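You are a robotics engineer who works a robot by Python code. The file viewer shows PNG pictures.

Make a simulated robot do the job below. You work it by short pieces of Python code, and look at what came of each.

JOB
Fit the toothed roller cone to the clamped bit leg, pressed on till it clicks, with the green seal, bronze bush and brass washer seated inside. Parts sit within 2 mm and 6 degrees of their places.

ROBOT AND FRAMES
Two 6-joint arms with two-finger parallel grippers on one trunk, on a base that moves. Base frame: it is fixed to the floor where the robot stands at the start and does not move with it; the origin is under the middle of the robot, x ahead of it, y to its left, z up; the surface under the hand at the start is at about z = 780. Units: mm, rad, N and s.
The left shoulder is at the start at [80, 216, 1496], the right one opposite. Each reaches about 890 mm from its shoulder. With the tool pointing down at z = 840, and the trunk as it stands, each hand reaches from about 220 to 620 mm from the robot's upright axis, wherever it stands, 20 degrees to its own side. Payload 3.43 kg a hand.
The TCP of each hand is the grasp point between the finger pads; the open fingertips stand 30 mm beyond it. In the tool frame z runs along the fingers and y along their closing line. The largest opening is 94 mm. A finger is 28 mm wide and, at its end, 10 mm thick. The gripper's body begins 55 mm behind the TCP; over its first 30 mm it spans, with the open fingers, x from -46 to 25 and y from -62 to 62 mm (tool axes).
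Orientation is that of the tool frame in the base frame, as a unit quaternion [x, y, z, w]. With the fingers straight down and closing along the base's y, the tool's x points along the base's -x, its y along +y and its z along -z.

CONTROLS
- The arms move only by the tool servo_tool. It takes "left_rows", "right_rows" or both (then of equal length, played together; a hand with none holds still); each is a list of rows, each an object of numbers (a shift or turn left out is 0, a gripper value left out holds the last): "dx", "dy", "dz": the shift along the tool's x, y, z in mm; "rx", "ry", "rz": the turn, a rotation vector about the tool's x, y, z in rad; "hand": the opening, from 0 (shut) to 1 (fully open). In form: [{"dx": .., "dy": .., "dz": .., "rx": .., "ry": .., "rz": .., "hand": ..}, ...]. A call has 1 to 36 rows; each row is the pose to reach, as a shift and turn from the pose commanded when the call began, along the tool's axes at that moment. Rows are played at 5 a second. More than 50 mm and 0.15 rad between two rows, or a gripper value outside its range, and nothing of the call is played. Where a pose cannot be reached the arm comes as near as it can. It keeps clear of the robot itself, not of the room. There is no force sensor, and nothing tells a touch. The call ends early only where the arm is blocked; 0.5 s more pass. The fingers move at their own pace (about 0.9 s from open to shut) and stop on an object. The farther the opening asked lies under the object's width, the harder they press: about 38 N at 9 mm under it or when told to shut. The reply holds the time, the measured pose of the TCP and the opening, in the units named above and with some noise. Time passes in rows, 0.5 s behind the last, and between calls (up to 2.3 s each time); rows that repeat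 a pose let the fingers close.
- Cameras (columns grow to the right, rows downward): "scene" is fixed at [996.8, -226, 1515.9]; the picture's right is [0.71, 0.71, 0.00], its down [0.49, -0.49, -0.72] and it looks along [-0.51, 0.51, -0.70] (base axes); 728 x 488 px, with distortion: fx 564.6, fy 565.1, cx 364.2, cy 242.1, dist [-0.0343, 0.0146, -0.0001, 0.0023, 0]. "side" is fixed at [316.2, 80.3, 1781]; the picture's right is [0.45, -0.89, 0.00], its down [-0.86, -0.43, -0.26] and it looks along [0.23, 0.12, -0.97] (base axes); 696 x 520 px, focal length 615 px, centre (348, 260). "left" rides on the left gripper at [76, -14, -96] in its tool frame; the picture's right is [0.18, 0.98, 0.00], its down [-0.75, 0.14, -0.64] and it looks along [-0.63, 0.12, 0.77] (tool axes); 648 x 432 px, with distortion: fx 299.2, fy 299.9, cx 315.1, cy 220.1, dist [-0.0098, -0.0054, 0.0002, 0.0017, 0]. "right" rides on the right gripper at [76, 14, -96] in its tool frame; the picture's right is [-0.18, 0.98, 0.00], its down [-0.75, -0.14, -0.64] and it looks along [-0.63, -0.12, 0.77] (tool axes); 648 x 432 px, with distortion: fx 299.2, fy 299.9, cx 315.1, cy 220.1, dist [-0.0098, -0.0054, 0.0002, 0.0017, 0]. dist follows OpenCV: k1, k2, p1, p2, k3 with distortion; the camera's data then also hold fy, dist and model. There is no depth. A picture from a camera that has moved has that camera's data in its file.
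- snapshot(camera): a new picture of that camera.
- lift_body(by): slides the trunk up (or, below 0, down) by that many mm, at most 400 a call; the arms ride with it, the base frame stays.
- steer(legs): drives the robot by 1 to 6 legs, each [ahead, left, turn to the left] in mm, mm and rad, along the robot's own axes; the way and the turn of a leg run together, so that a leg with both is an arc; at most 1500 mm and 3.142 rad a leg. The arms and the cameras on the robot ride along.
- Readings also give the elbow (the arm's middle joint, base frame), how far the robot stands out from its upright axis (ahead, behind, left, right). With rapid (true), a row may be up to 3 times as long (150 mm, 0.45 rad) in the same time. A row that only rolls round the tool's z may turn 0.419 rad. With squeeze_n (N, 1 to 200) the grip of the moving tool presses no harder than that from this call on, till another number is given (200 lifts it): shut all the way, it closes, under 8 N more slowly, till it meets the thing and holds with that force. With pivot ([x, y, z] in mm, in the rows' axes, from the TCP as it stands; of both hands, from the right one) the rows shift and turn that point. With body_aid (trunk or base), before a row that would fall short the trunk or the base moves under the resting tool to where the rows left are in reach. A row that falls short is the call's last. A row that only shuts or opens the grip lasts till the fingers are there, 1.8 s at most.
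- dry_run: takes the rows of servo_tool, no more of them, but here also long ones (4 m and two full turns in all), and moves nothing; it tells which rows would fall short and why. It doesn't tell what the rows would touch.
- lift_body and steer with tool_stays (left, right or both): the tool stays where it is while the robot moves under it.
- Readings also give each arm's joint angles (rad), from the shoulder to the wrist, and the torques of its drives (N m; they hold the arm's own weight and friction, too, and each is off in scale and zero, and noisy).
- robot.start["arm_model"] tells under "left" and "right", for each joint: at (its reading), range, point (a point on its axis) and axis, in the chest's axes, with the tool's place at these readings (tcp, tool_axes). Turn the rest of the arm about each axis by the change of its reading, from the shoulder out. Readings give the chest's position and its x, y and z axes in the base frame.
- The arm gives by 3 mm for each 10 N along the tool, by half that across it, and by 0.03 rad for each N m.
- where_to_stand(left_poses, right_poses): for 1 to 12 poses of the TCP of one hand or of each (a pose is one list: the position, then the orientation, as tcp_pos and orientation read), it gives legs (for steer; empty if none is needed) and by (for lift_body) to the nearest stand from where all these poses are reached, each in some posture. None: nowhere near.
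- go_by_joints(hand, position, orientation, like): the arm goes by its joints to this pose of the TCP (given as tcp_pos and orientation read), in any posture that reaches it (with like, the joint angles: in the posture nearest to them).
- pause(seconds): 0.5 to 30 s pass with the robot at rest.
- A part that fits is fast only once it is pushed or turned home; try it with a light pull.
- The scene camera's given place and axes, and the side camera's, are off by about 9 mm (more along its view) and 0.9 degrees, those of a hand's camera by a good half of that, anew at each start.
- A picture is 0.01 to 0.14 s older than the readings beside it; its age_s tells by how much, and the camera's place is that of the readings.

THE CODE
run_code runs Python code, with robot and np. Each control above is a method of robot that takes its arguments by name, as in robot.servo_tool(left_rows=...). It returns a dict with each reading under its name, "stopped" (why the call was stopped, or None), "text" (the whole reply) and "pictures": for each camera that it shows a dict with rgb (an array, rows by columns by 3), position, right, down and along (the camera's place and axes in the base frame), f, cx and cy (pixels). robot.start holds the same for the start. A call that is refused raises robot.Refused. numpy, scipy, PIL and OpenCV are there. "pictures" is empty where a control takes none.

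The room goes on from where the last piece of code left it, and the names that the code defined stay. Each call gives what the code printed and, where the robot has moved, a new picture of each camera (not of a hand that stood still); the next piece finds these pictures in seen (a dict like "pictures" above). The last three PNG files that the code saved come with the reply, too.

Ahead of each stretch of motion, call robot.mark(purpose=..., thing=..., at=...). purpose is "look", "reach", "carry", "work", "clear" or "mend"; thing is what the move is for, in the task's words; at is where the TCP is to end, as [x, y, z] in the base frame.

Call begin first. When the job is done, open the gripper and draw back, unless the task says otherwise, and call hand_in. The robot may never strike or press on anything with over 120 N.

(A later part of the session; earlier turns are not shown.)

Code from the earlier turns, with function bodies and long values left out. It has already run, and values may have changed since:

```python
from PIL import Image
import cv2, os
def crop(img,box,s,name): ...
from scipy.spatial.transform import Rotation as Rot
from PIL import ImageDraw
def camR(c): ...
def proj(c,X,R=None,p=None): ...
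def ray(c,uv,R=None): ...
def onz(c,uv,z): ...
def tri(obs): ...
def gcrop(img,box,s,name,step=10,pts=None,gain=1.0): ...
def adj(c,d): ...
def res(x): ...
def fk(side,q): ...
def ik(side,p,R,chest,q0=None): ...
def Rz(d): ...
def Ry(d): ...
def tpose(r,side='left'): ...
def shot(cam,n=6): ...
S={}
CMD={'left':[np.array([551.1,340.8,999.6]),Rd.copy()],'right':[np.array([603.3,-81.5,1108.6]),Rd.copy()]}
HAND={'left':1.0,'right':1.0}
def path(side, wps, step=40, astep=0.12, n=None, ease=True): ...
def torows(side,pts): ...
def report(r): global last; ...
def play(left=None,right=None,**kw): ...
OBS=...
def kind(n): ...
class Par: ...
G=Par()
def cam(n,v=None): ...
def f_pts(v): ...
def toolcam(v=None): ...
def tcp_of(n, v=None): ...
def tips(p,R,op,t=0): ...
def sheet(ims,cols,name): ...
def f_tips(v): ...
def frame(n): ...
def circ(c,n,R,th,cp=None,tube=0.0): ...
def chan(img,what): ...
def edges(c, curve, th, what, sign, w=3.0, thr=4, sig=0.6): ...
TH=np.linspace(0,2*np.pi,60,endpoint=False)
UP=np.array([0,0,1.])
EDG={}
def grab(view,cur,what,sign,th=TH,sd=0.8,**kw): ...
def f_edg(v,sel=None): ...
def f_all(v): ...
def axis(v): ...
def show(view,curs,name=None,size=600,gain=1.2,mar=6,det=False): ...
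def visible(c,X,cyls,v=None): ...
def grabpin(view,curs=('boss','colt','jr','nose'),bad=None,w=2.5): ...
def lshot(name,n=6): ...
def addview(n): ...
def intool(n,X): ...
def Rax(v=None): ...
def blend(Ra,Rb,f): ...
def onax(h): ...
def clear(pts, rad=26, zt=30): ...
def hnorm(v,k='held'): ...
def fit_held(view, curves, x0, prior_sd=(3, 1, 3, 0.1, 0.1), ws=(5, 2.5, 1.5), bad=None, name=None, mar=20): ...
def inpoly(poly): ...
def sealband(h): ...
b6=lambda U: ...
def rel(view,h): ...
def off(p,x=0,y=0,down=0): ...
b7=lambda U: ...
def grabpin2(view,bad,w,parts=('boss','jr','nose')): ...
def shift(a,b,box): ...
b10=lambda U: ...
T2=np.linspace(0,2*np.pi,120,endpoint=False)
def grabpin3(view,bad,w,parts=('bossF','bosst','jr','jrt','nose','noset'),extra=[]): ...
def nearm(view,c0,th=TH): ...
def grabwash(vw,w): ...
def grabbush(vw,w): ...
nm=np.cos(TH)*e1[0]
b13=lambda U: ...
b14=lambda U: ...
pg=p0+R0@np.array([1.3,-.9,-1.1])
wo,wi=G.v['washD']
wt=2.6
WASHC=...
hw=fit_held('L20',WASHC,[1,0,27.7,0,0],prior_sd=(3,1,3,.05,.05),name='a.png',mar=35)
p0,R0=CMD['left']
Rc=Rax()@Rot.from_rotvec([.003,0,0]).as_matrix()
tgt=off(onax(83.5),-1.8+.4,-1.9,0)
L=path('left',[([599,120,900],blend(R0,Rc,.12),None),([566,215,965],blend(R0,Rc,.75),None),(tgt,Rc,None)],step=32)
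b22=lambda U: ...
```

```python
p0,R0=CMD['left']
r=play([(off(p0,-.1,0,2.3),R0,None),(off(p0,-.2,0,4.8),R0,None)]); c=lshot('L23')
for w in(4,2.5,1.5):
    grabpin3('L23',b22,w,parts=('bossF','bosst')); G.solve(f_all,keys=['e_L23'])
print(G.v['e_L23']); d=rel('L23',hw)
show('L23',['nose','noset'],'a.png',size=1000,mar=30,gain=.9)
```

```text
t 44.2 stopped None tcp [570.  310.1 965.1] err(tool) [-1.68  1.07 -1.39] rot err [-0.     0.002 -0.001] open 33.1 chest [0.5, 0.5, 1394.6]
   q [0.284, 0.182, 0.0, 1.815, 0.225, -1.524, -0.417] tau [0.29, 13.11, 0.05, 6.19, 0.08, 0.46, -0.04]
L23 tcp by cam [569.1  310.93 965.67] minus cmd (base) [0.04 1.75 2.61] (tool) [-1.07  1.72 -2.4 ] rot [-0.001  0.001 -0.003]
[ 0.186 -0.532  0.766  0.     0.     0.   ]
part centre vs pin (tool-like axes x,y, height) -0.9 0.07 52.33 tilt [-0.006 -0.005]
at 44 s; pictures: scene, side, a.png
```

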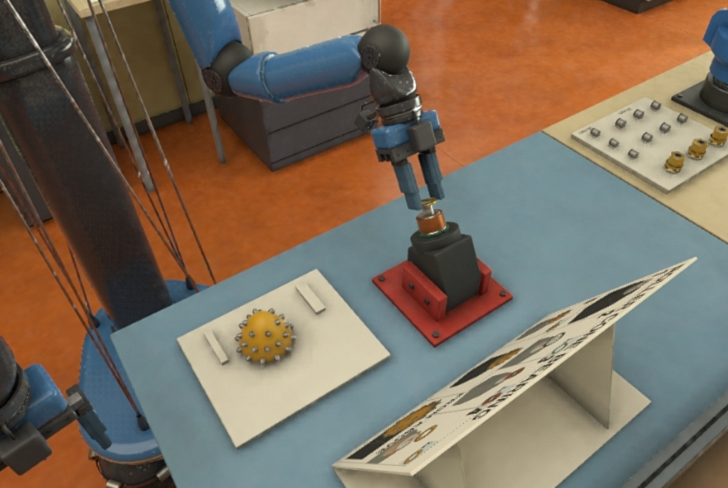

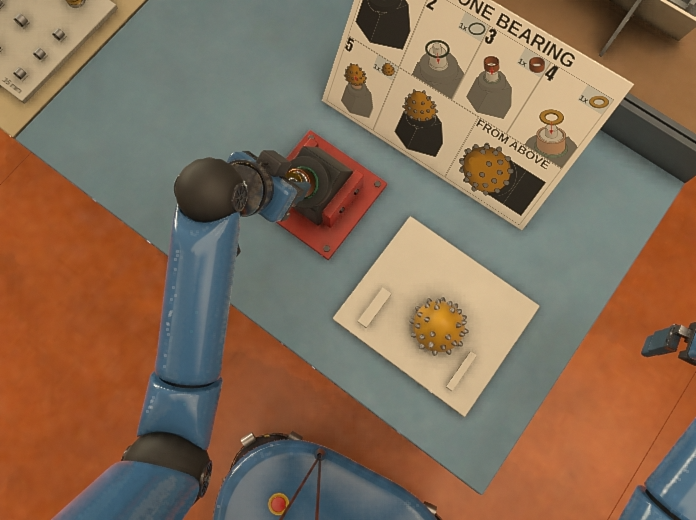

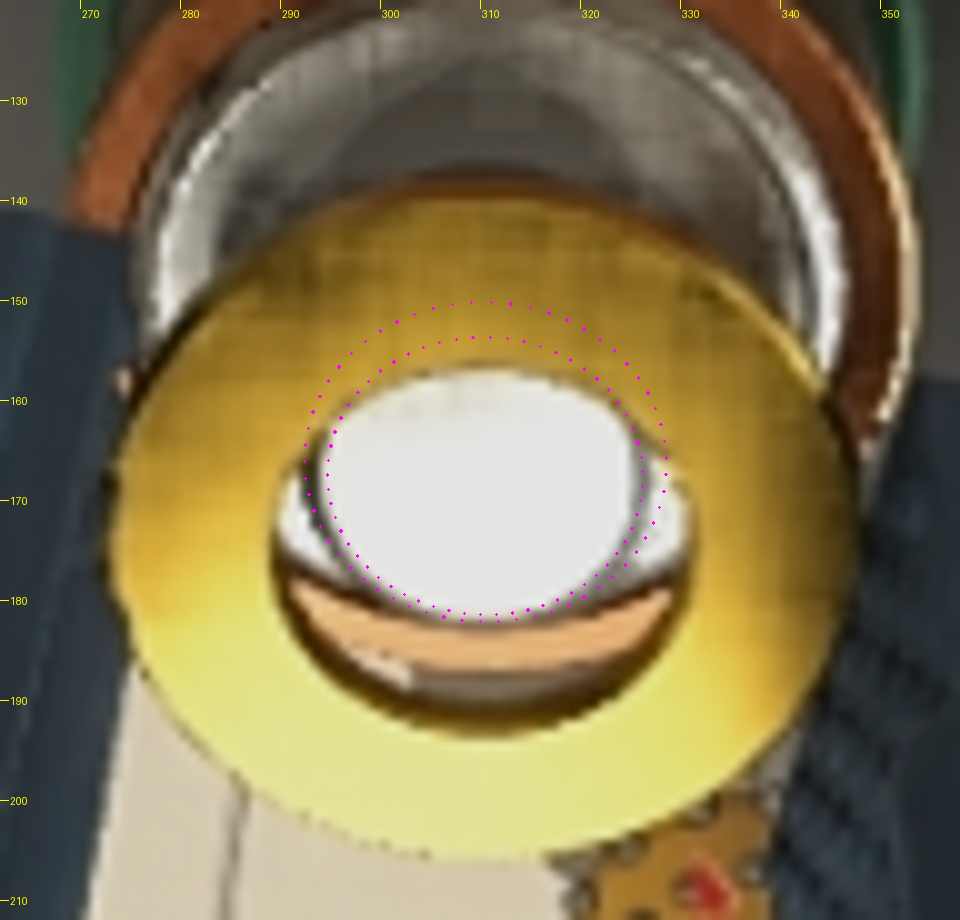

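```python
p0,R0=CMD['left']
robot.mark(purpose='work',thing='brass washer',at=onax(62).tolist())
r=play([(off(p0,.5,0,z),R0,None) for z in(1.5,3.5,6,10,14,17,19.3)]); c=lshot('L24'); S['scene24']=shot('scene')
for w in(4,2.5,1.5):
    grabpin3('L24',b22,w,parts=('bossF','bosst')); grab('L24','noset','lum',-1,th=T2[np.cos(T2)>-.3],w=w,thr=25); G.solve(f_all,keys=['e_L24'])
print(G.v['e_L24']); d=rel('L24',hw)
sheet([show('L24',['jr','nose','noset'],size=900,mar=30,gain=1),gcrop(S['scene24']['rgb'],(400,185,470,250),12,None,gain=1.3)],2,'a.png')
```

```text
t 45.8 stopped None tcp [577.8 308.6 949.2] err(tool) [-1.14  0.95 -2.95] rot err [-0.003  0.002 -0.002] open 33.1 chest [-0.0, 0.8, 1394.6]
   q [0.272, 0.187, 0.0, 1.752, 0.22, -1.466, -0.417] tau [-1.22, 12.21, -0.28, 5.23, 0.49, 0.54, 0.06]
L24 tcp by cam [578.76 308.12 948.33] minus cmd (base) [0.65 0.56 2.25] (tool) [-1.59  0.66 -1.68] rot [-0.003 -0.001 -0.001]
[ 1.234 -0.002 -0.897  0.    -0.001 -0.001]
part centre vs pin (tool-like axes x,y, height) -0.13 -0.27 33.91 tilt [-0.005 -0.005]
at 46 s; pictures: scene, left, side, a.png
```

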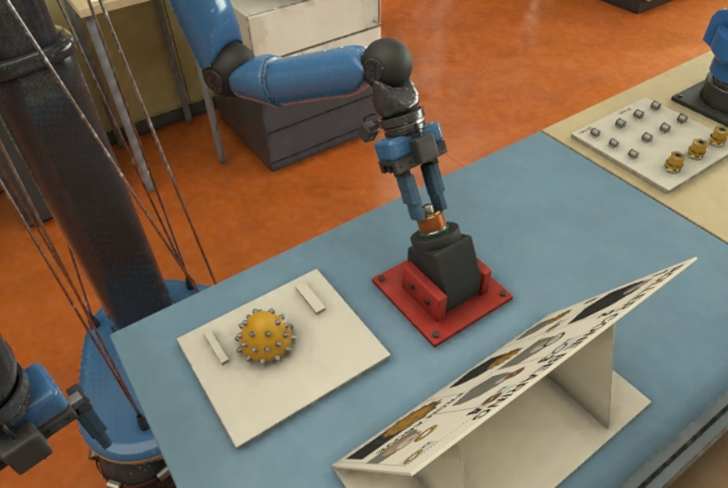

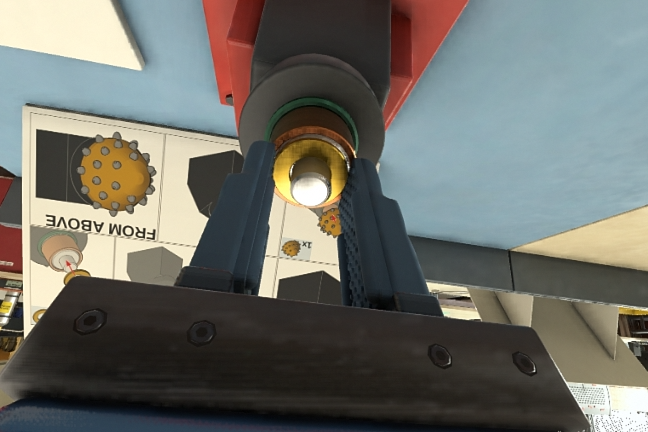

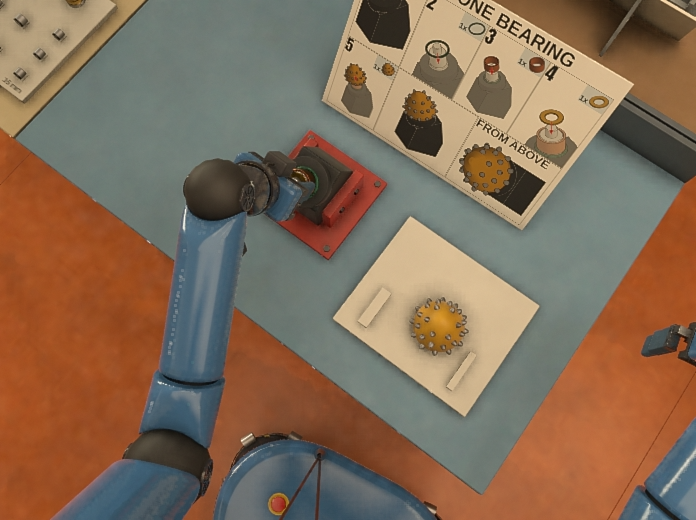

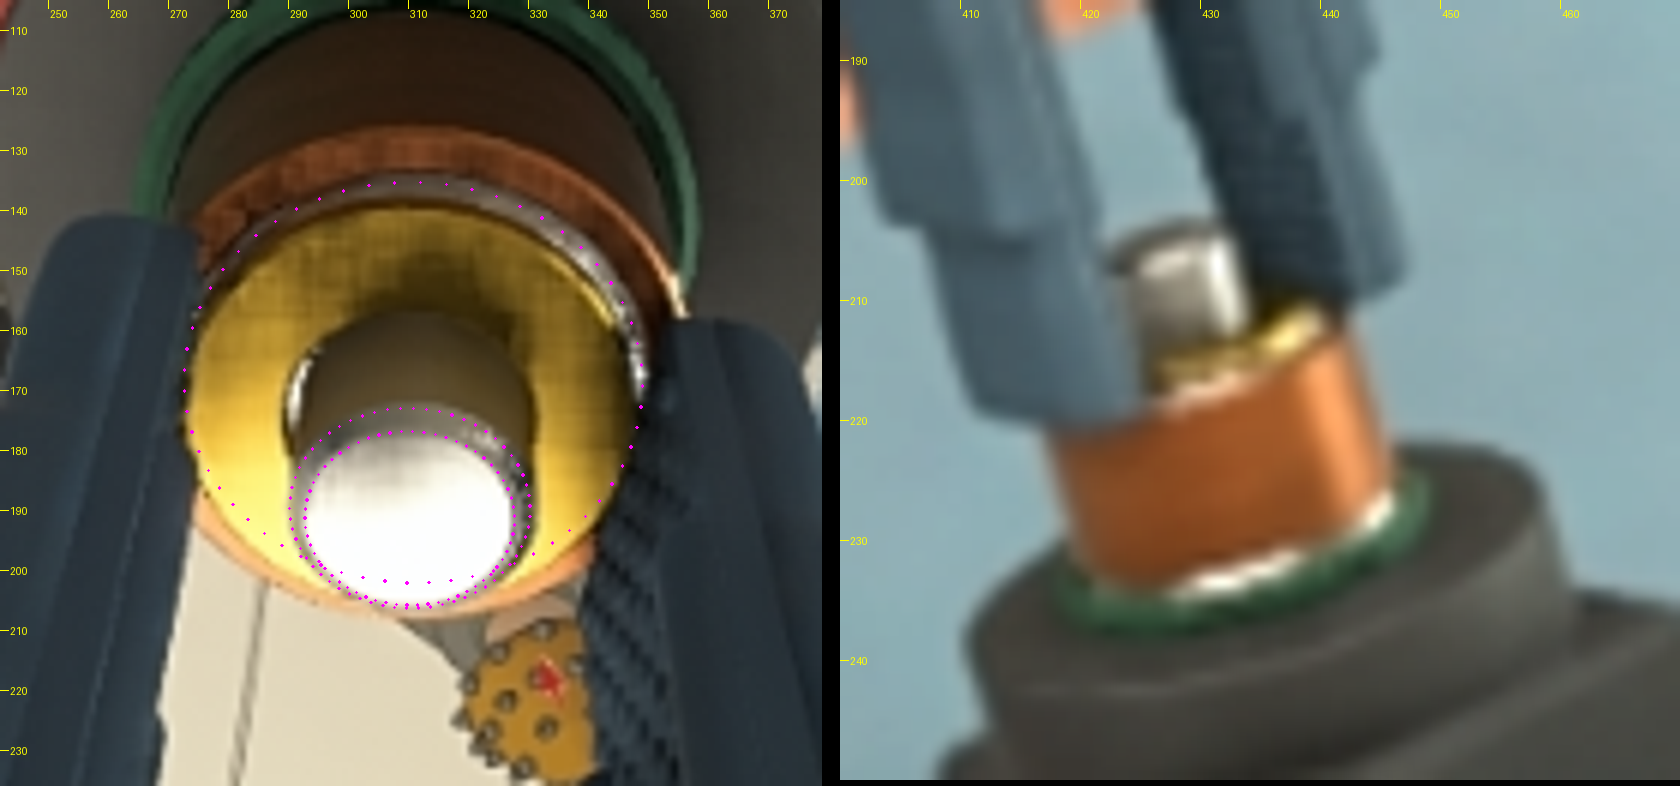

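```python
gcrop(S['L2']['rgb'],(135,40,260,160),10,'a.png')
gcrop(S['side10']['rgb'],(400,290,480,362),16,'b.png',step=5)
gcrop(S['scene24']['rgb'],(228,302,302,372),16,'c.png',step=5)
```

```text
at 46 s; pictures: a.png, b.png, c.png
```

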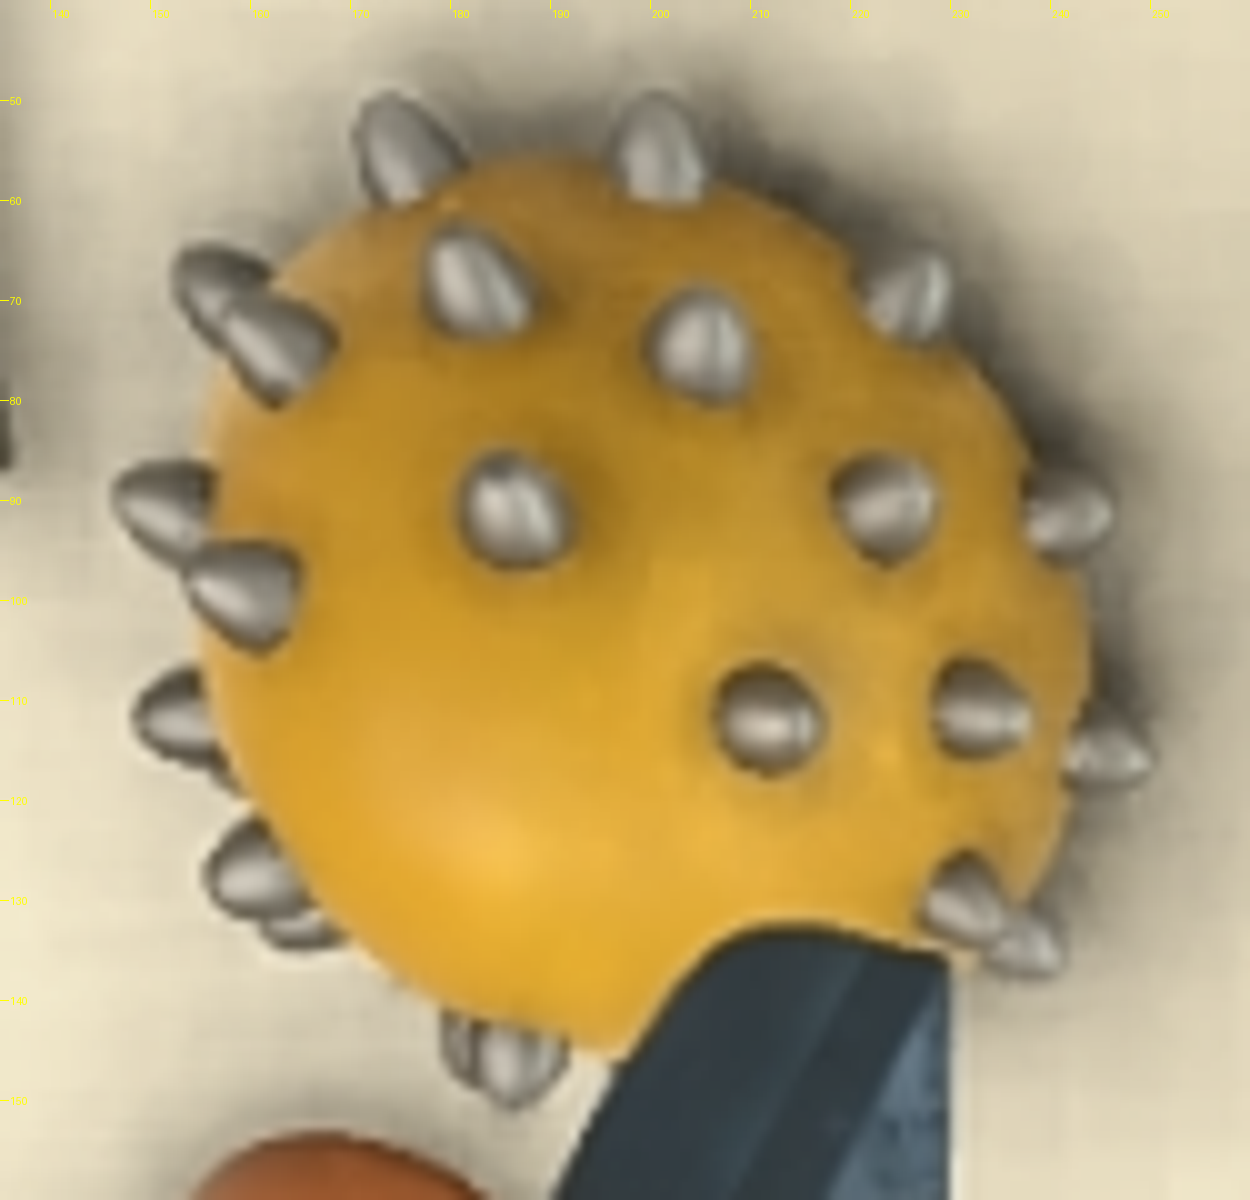

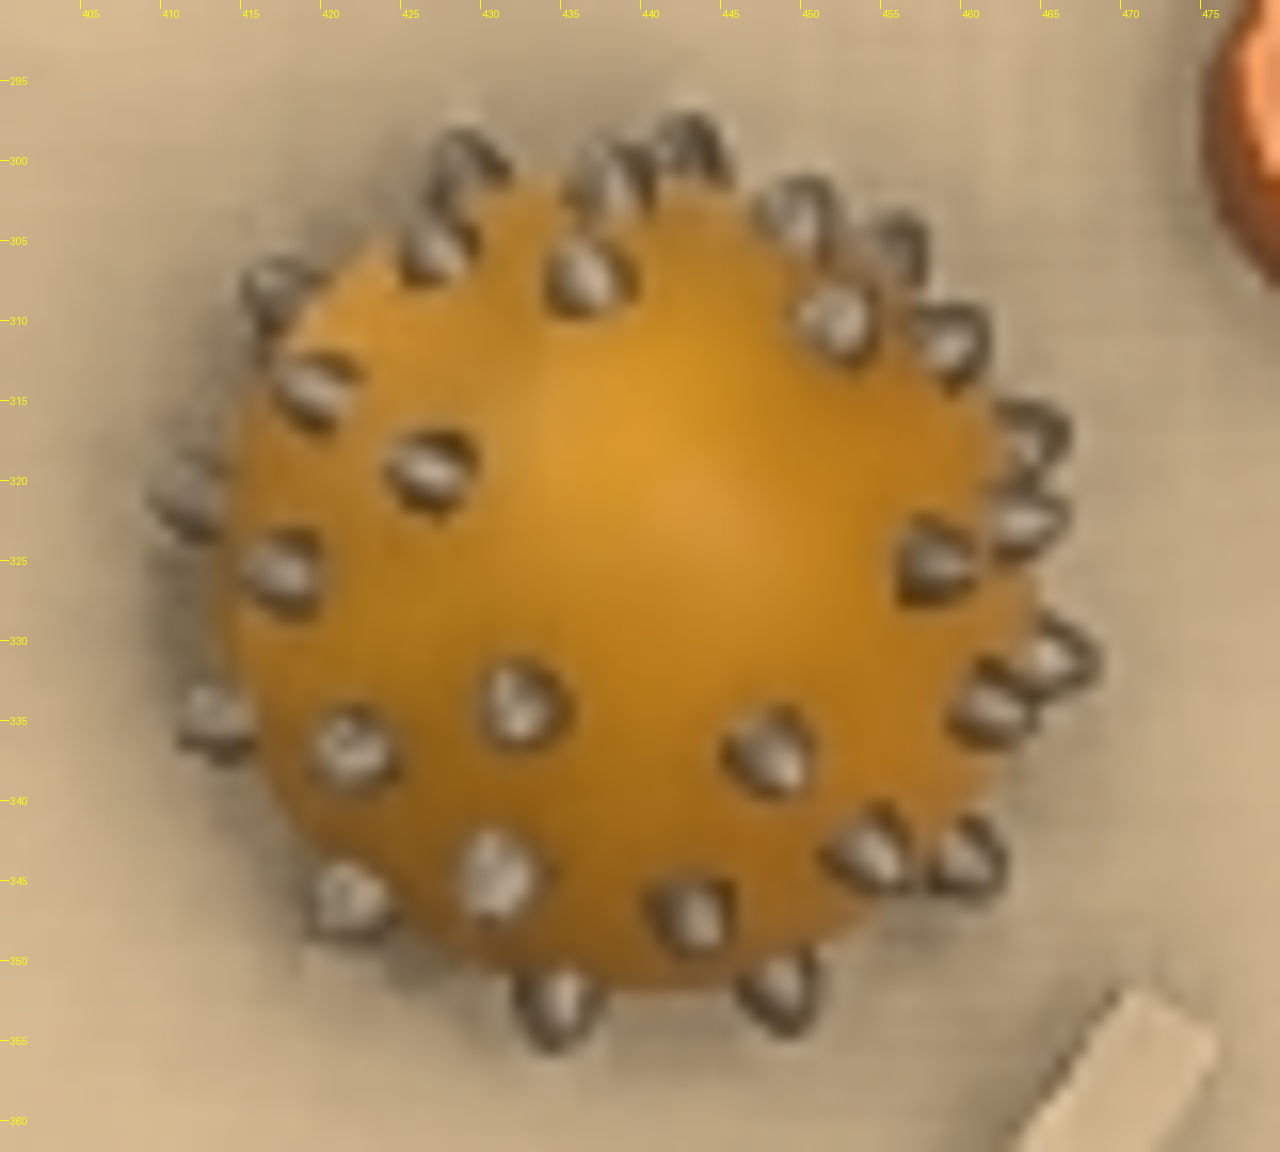

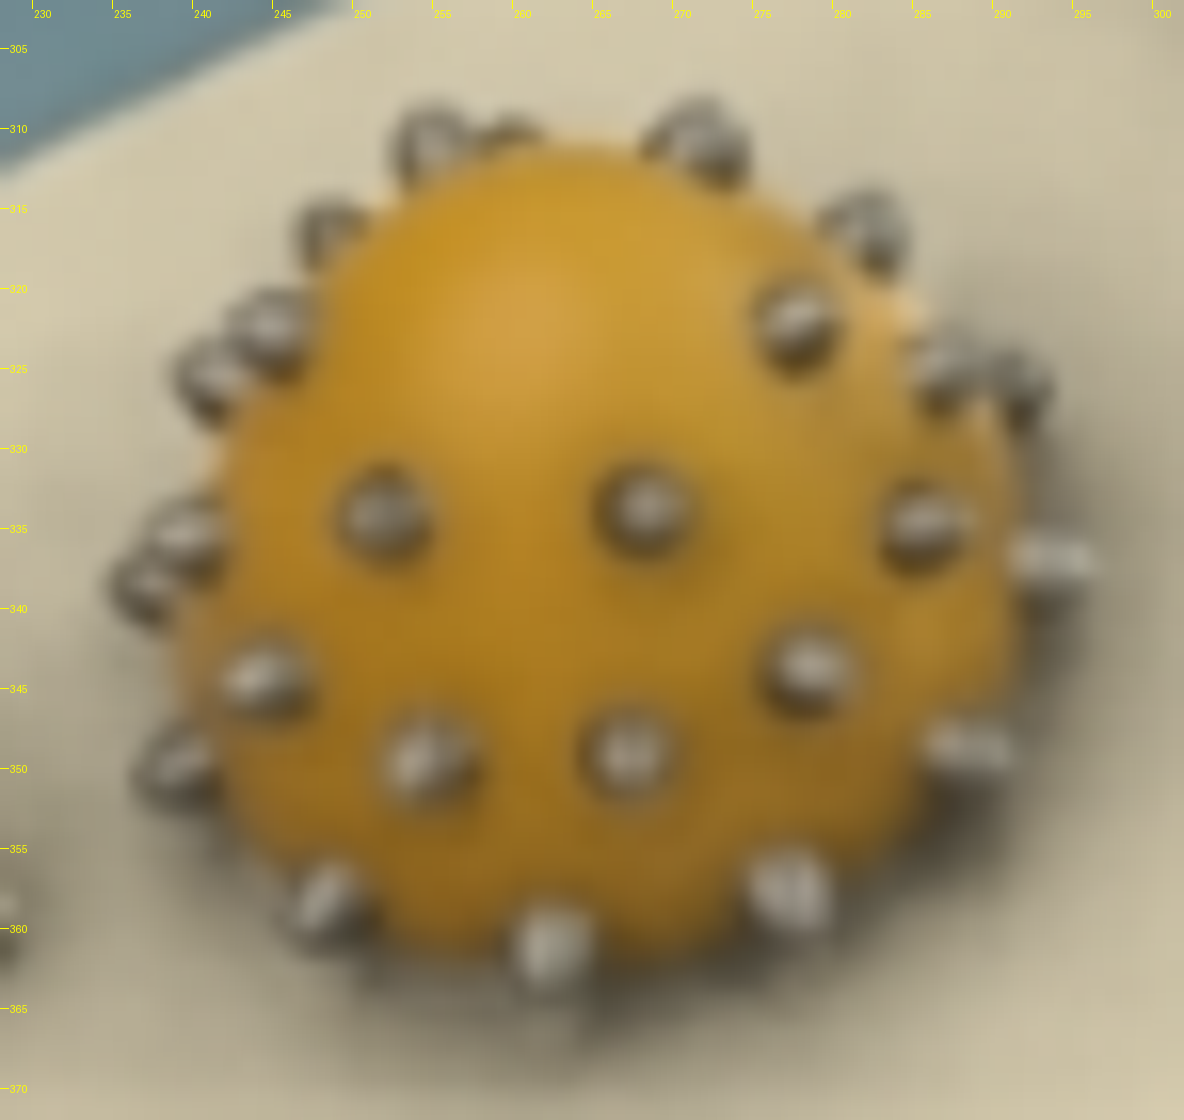

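```python
gcrop(S['L5']['rgb'],(0,100,200,330),5,'a.png',gain=1.2)
gcrop(S['L11']['rgb'],(320,0,560,100),6,'b.png',gain=1.2)
gcrop(S['L12']['rgb'],(320,0,648,130),5,'c.png',gain=1.2)
```

```text
at 46 s; pictures: a.png, b.png, c.png
```

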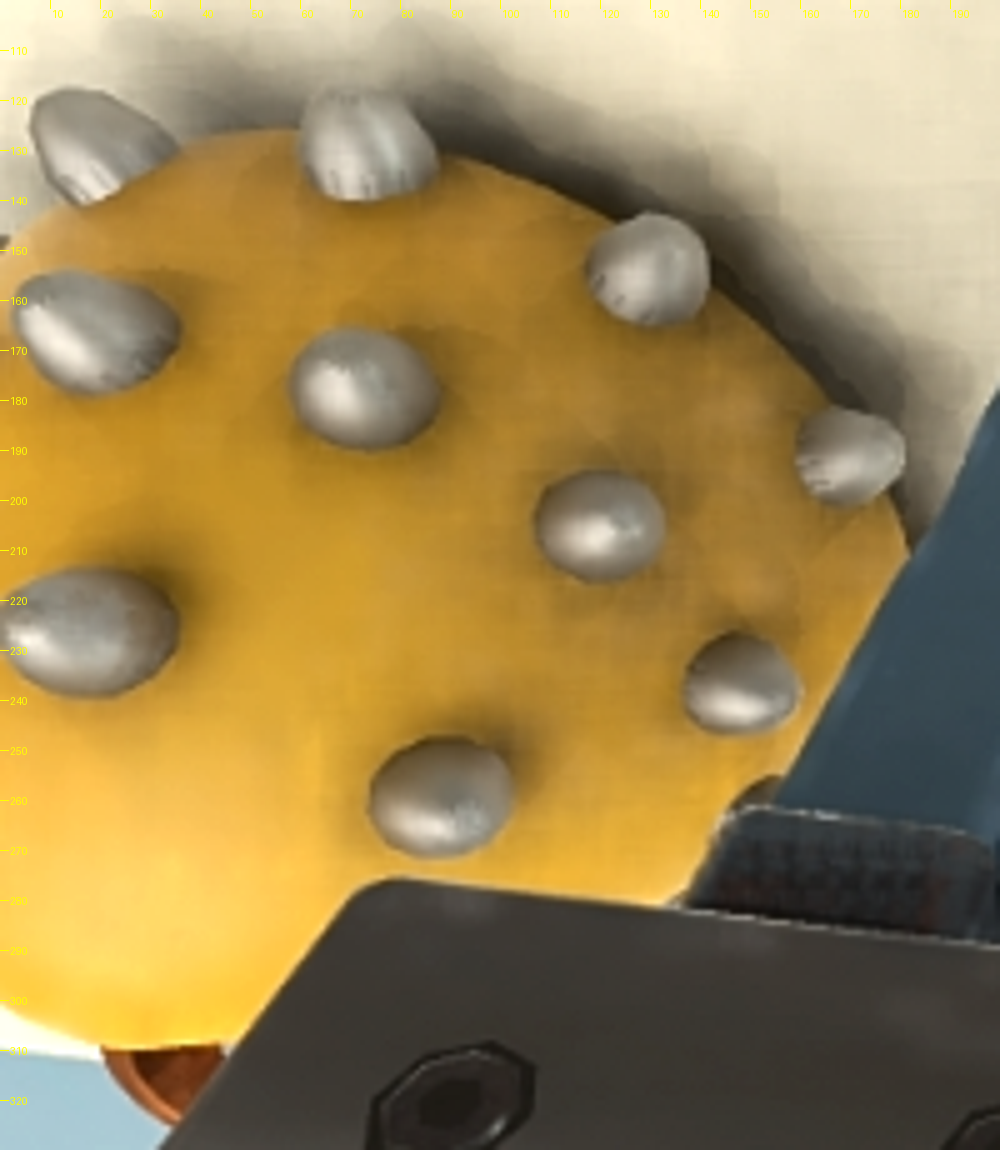

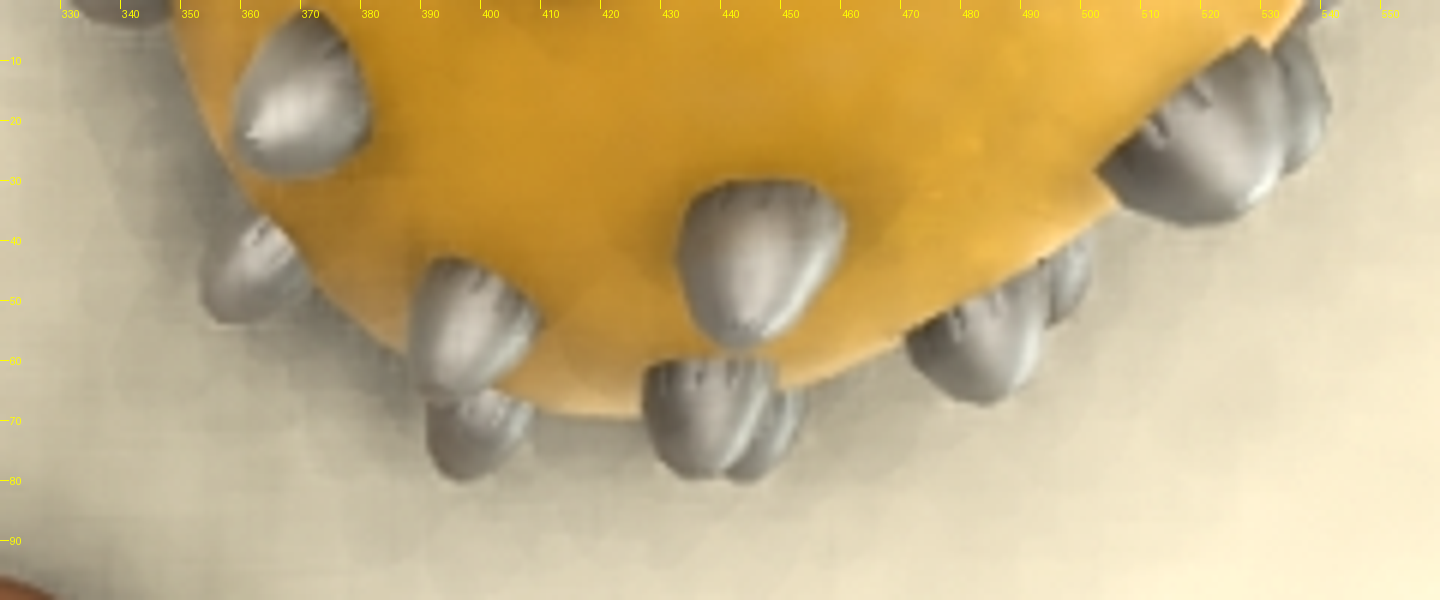

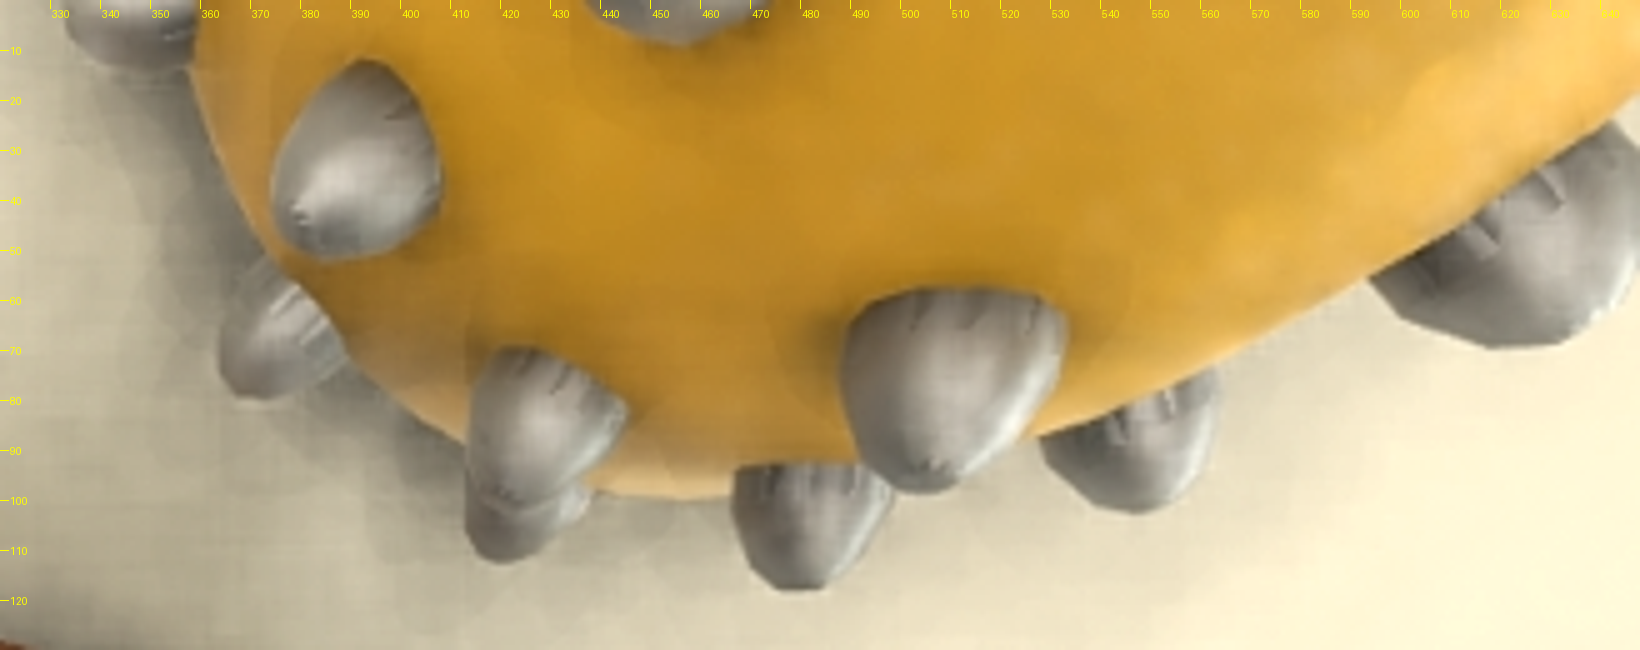

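```python
def zz(box,s,pts): return np.array(pts,float)/s+box
TO={'side10':[zz((400,290),16,p) for p in([(465,165),(280,292),(190,497),(215,720),(348,900),(558,1005),(783,992),(968,862),(1055,660),(1032,435),(897,250),(690,150)],[(438,248),(316,392),(284,574),(354,752),(497,876),(692,912),(870,852),(992,708),(1025,522),(953,345),(800,212),(612,183)],[(590,278),(432,472),(524,706),(770,754),(933,564),(838,322)])],
'scene24':[zz((228,302),16,p) for p in([(180,768),(328,905),(553,943),(788,890),(968,750),(1052,560),(1020,388)],[(265,680),(430,762),(630,757),(807,673),(925,528),(947,370),(185,540)],[(385,517),(643,511),(797,328),(272,332)])],
'L2':[zz((135,40),10,p) for p in([(410,150),(660,150),(908,297),(1068,513),(1108,750)],[(478,285),(700,346),(884,508),(980,708),(963,900),(280,348)],[(515,510),(768,720),(245,593)])],
'L4':[zz((0,100),5,p) for p in([(103,145),(368,145),(648,270),(850,456)],[(97,333),(364,388),(600,525),(742,684)],[(88,632),(441,797)])]}
TO['L5']=TO.pop('L4')
grab('L5','seal_o','green',-1,w=6); EDG.pop(('L5','seal_o'))
OBS['L5']=dict(tNL=(444.3,64.8),bNR=(502.0,252.8),rNR=(300.7,96.5),rNL=(344.3,104.3)); G.solve(f_all,keys=['e_L5'])
zt=G.v['tFL'][2]; NT=[12,12,6]
K=Par(); K.add('c',[517,19.5]); 
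for i,(R_,h_) in enumerate(((43,10),(37,30),(26,50))):
    X=onz(cam('side10'),TO['side10'][i],zt+h_)[:,:2]-[517,19.5]; a=np.arctan2(X[:,1],X[:,0]); ph=np.angle(np.exp(1j*NT[i]*a).sum())/NT[i]; K.add('r%d'%i,[R_,h_,ph])
def teeth(v,i,dr=0,dh=0):
    R_,h_,ph=v['r%d'%i]; a=ph+np.arange(NT[i])*2*np.pi/NT[i]; return np.c_[v['c'][0]+(R_+dr)*np.cos(a),v['c'][1]+(R_+dr)*np.sin(a),np.full(NT[i],zt+h_+dh)]
def fK(v):
    r=[]
    for vw,rows in TO.items():
        c=cam(vw)
        for i,U in enumerate(rows):
            Q=proj(c,teeth(v,i)); j=np.linalg.norm(U[:,None]-Q[None],axis=2).argmin(1); r.append((Q[j]-U).ravel()/(1.0 if vw=='L5' else .4))
    return np.concatenate(r)
o=K.solve(fK); print(o.cost,len(o.fun),K.v,[np.degrees(K.v['r%d'%i][2]) for i in range(3)])
def tooth_outline(c,i,L,a,el,back):
    out=[]; R_,h_,ph=K.v['r%d'%i]
    for k in range(NT[i]):
        an=ph+k*2*np.pi/NT[i]; n=np.array([np.cos(an)*np.cos(el),np.sin(an)*np.cos(el),np.sin(el)]); cen=teeth(K.v,i)[k]-back*n
        e1=np.cross(n,UP); e1/=np.linalg.norm(e1); e2=np.cross(n,e1); u,w=np.meshgrid(np.linspace(0,np.pi/2,10),np.linspace(0,6.283,24))
        X=cen+L*np.sin(u).ravel()[:,None]*n+a*np.cos(u).ravel()[:,None]*(np.cos(w).ravel()[:,None]*e1+np.sin(w).ravel()[:,None]*e2)
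        U=proj(c,X).astype(np.float32); out.append(cv2.convexHull(U).reshape(-1,2))
    return np.concatenate(out)
TP=[(7.5,4.5,.15,2.3),(7.5,4.5,.4,2.3),(7.5,4.5,.65,2.3)]
def tshow(vw,box,s): c=cam(vw); return gcrop(c['rgb'],box,s,None,pts=np.concatenate([tooth_outline(c,i,*TP[i]) for i in range(3)]))
tshow('L2',(135,40,260,160),10).save('a.png'); tshow('L11',(320,0,560,100),6).save('b.png'); tshow('L3',(60,70,220,220),8).save('c.png')
```

```text
34.80488887266051 144 {'c': array([515.552,  20.706]), 'r0': array([43.366, 12.631, -0.249]), 'r1': array([35.836, 31.916,  0.013]), 'r2': array([24.293, 51.171, -0.247])} [np.float64(-14.263372161011446), np.float64(0.7421259294371928), np.float64(-14.167766979146258)]
at 46 s; pictures: a.png, b.png, c.png
```

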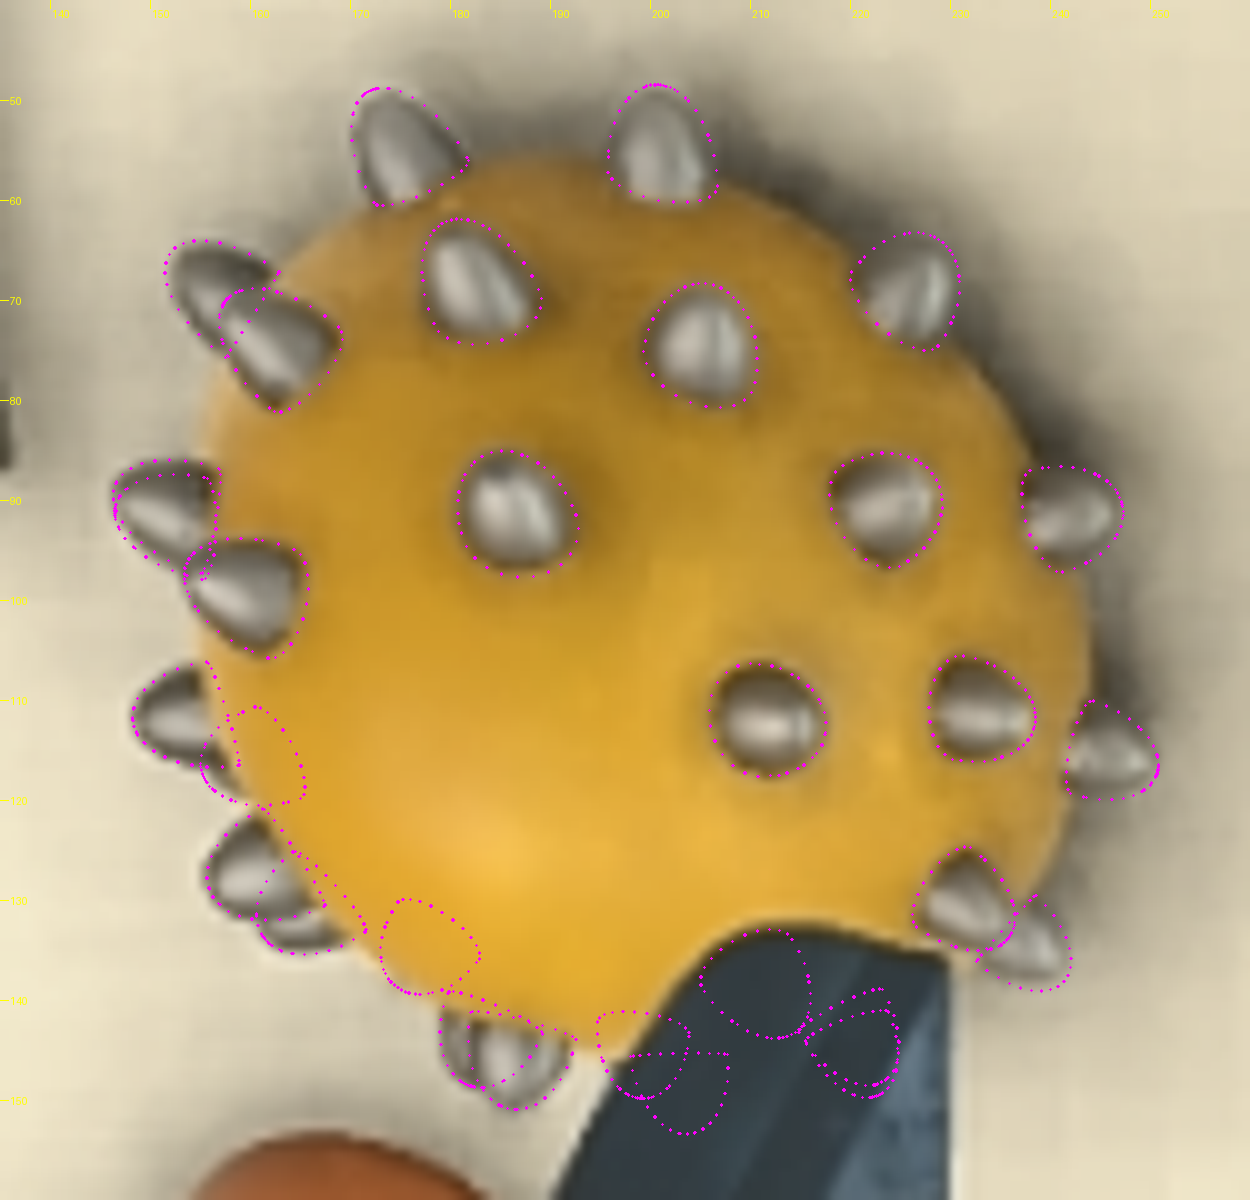

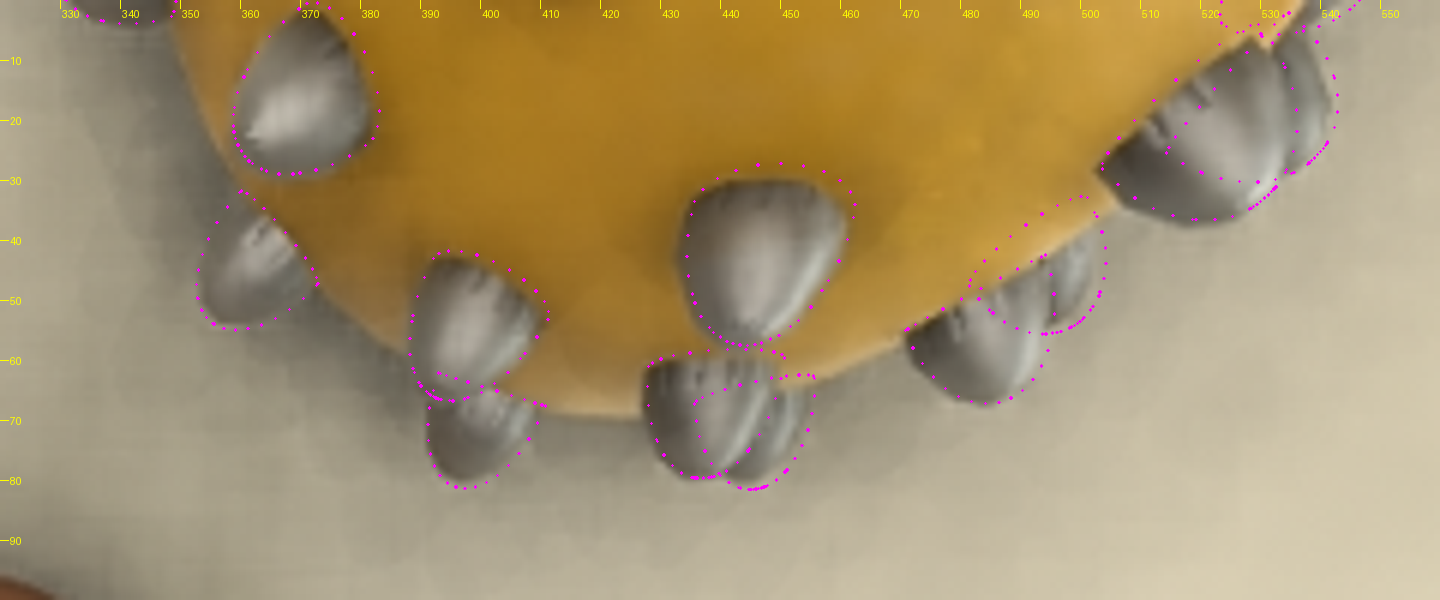

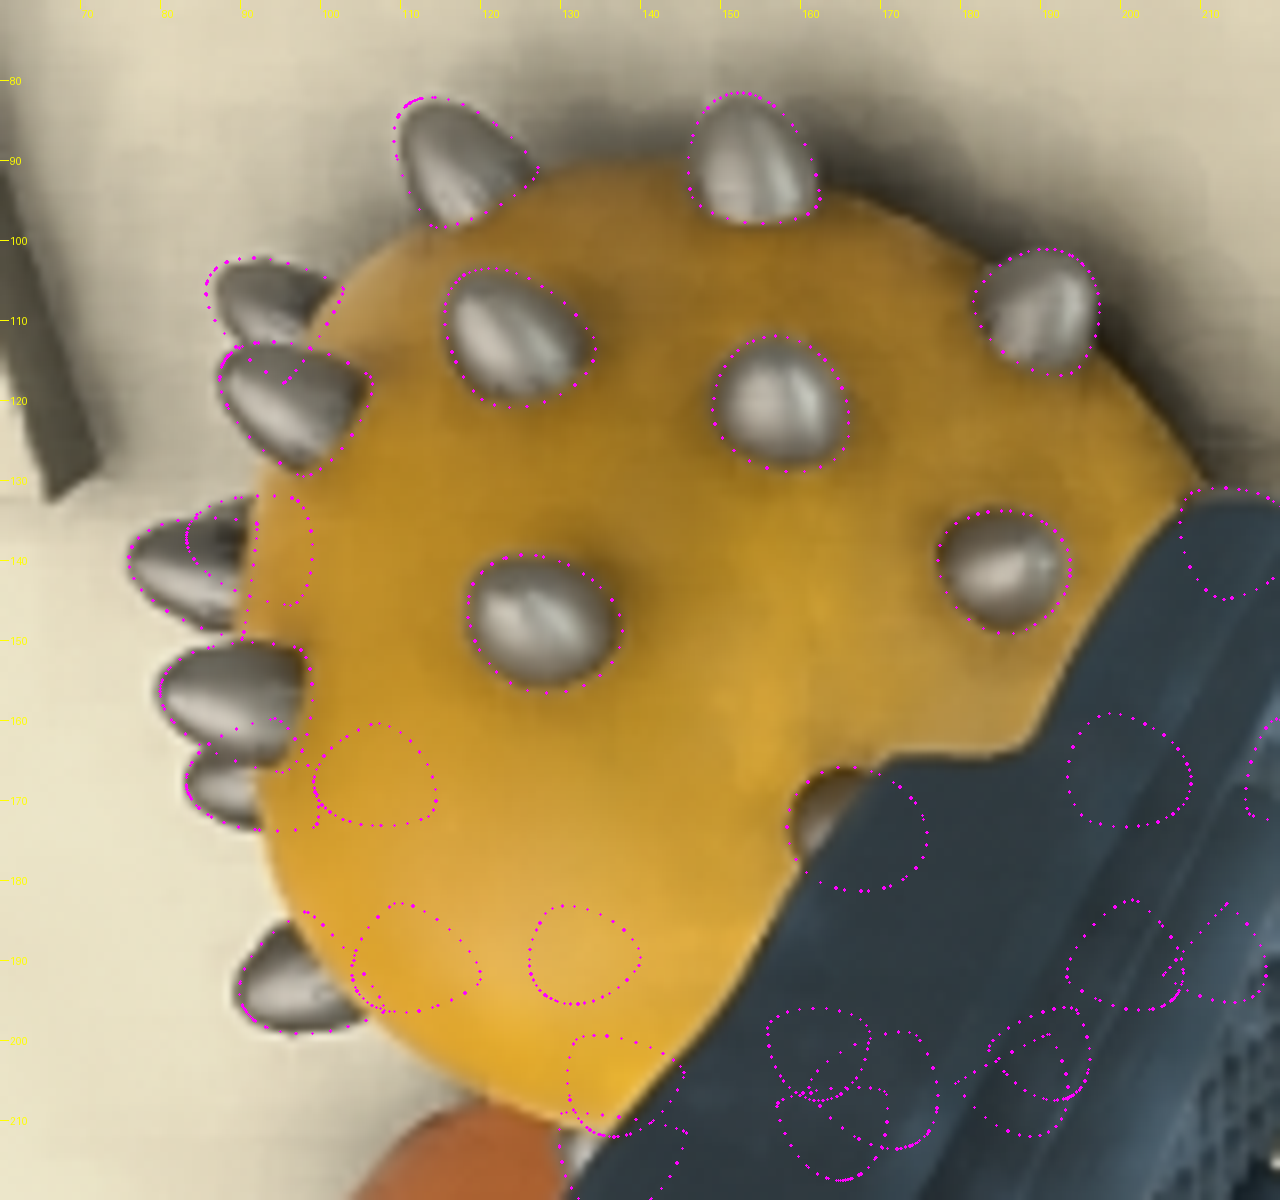

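```python
# body profile: largest radius at each height whose circle stays inside the cone's outline in every view
def conemask(vw,box):
    I=S[vw]['img']; y=(I[...,0]-I[...,2])/(I.sum(2)+1); return y
hs=np.arange(0,76,2.); out=[]
for vw,thr in(('L2',.2),('L3',.2),('L11',.2),('L12',.2),('scene24',.2),('side10',.26)):
    c=cam(vw); Y=conemask(vw,None); m=(Y>thr).astype(np.uint8); n,lab=cv2.connectedComponents(m); u=proj(c,[np.r_[K.v['c'],zt+35]])[0]
    if vw=='L11': u=(440,10)
    if vw=='L12': u=(520,20)
    m=(lab==lab[int(u[1]),int(u[0])]).astype(np.uint8); ys,xs=np.nonzero(m)
    # outline points next to the tray only
    cn=cv2.findContours(m,cv2.RETR_EXTERNAL,cv2.CHAIN_APPROX_NONE)[0][0].reshape(-1,2); hull=cv2.convexHull(cn).reshape(-1,2)+.5
    hull=hull[(hull[:,0]>2)&(hull[:,1]>2)&(hull[:,0]<645)]
    d=ray(c,hull); p=c['position']; Rr=[]
    for h in hs:
        X=p+d*((zt+h-p[2])/d[:,2])[:,None]; Rr.append(np.linalg.norm(X[:,:2]-K.v['c'],axis=1))
    out.append((vw,np.array(Rr)))
import matplotlib; matplotlib.use('Agg'); import matplotlib.pyplot as plt
fig,ax=plt.subplots(figsize=(9,11))
for (vw,Rr),col in zip(out,'rgbcmy'): ax.plot(Rr,hs,col,lw=.4)
for i in range(3): R_,h_,_=K.v['r%d'%i]; el=TP[i][2]; ax.plot([R_-2.3*np.cos(el),R_+4.9*np.cos(el)],[h_-2.3*np.sin(el),h_+4.9*np.sin(el)],'k-o')
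ax.set_xlim(0,52); ax.set_ylim(0,75); ax.set_aspect('equal'); ax.grid(); ax.set_xticks(range(0,52,2)); ax.set_yticks(range(0,76,2)); fig.savefig('a.png',dpi=100)
gcrop(S['L24']['rgb'],(20,110,175,235),9,'b.png',gain=1)
```

```text
Traceback (most recent call last):
  File "code52", line 18, in <module>
    import matplotlib; matplotlib.use('Agg'); import matplotlib.pyplot as plt
    ^^^^^^^^^^^^^^^^^
ModuleNotFoundError: No module named 'matplotlib'
at 46 s; pictures: none, as the robot has not moved
```

```python
im=Image.new('RGB',(52*14,76*14),'white'); d=ImageDraw.Draw(im); T=lambda R_,h_:(R_*14,(76-h_)*14)
for g in range(0,76,5):
    d.line([T(0,g),T(52,g)],fill=(220,220,220)); d.text(T(0,g),str(g),fill='black'); d.line([T(g,0),T(g,76)],fill=(220,220,220)); d.text(T(g,1.2),str(g),fill='black')
for (vw,Rr),col in zip(out,['red','green','blue','cyan','magenta','orange']):
    for j in range(Rr.shape[1]): d.line([T(a,b) for a,b in zip(Rr[:,j],hs)],fill=col)
for i in range(3): R_,h_,_=K.v['r%d'%i]; el=TP[i][2]; d.line([T(R_-2.3*np.cos(el),h_-2.3*np.sin(el)),T(R_+4.9*np.cos(el),h_+4.9*np.sin(el))],fill='black',width=4)
im.save('a.png')
gcrop(S['L24']['rgb'],(20,110,175,235),9,'b.png',gain=1)
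```

```text
at 46 s; pictures: a.png, b.png
```

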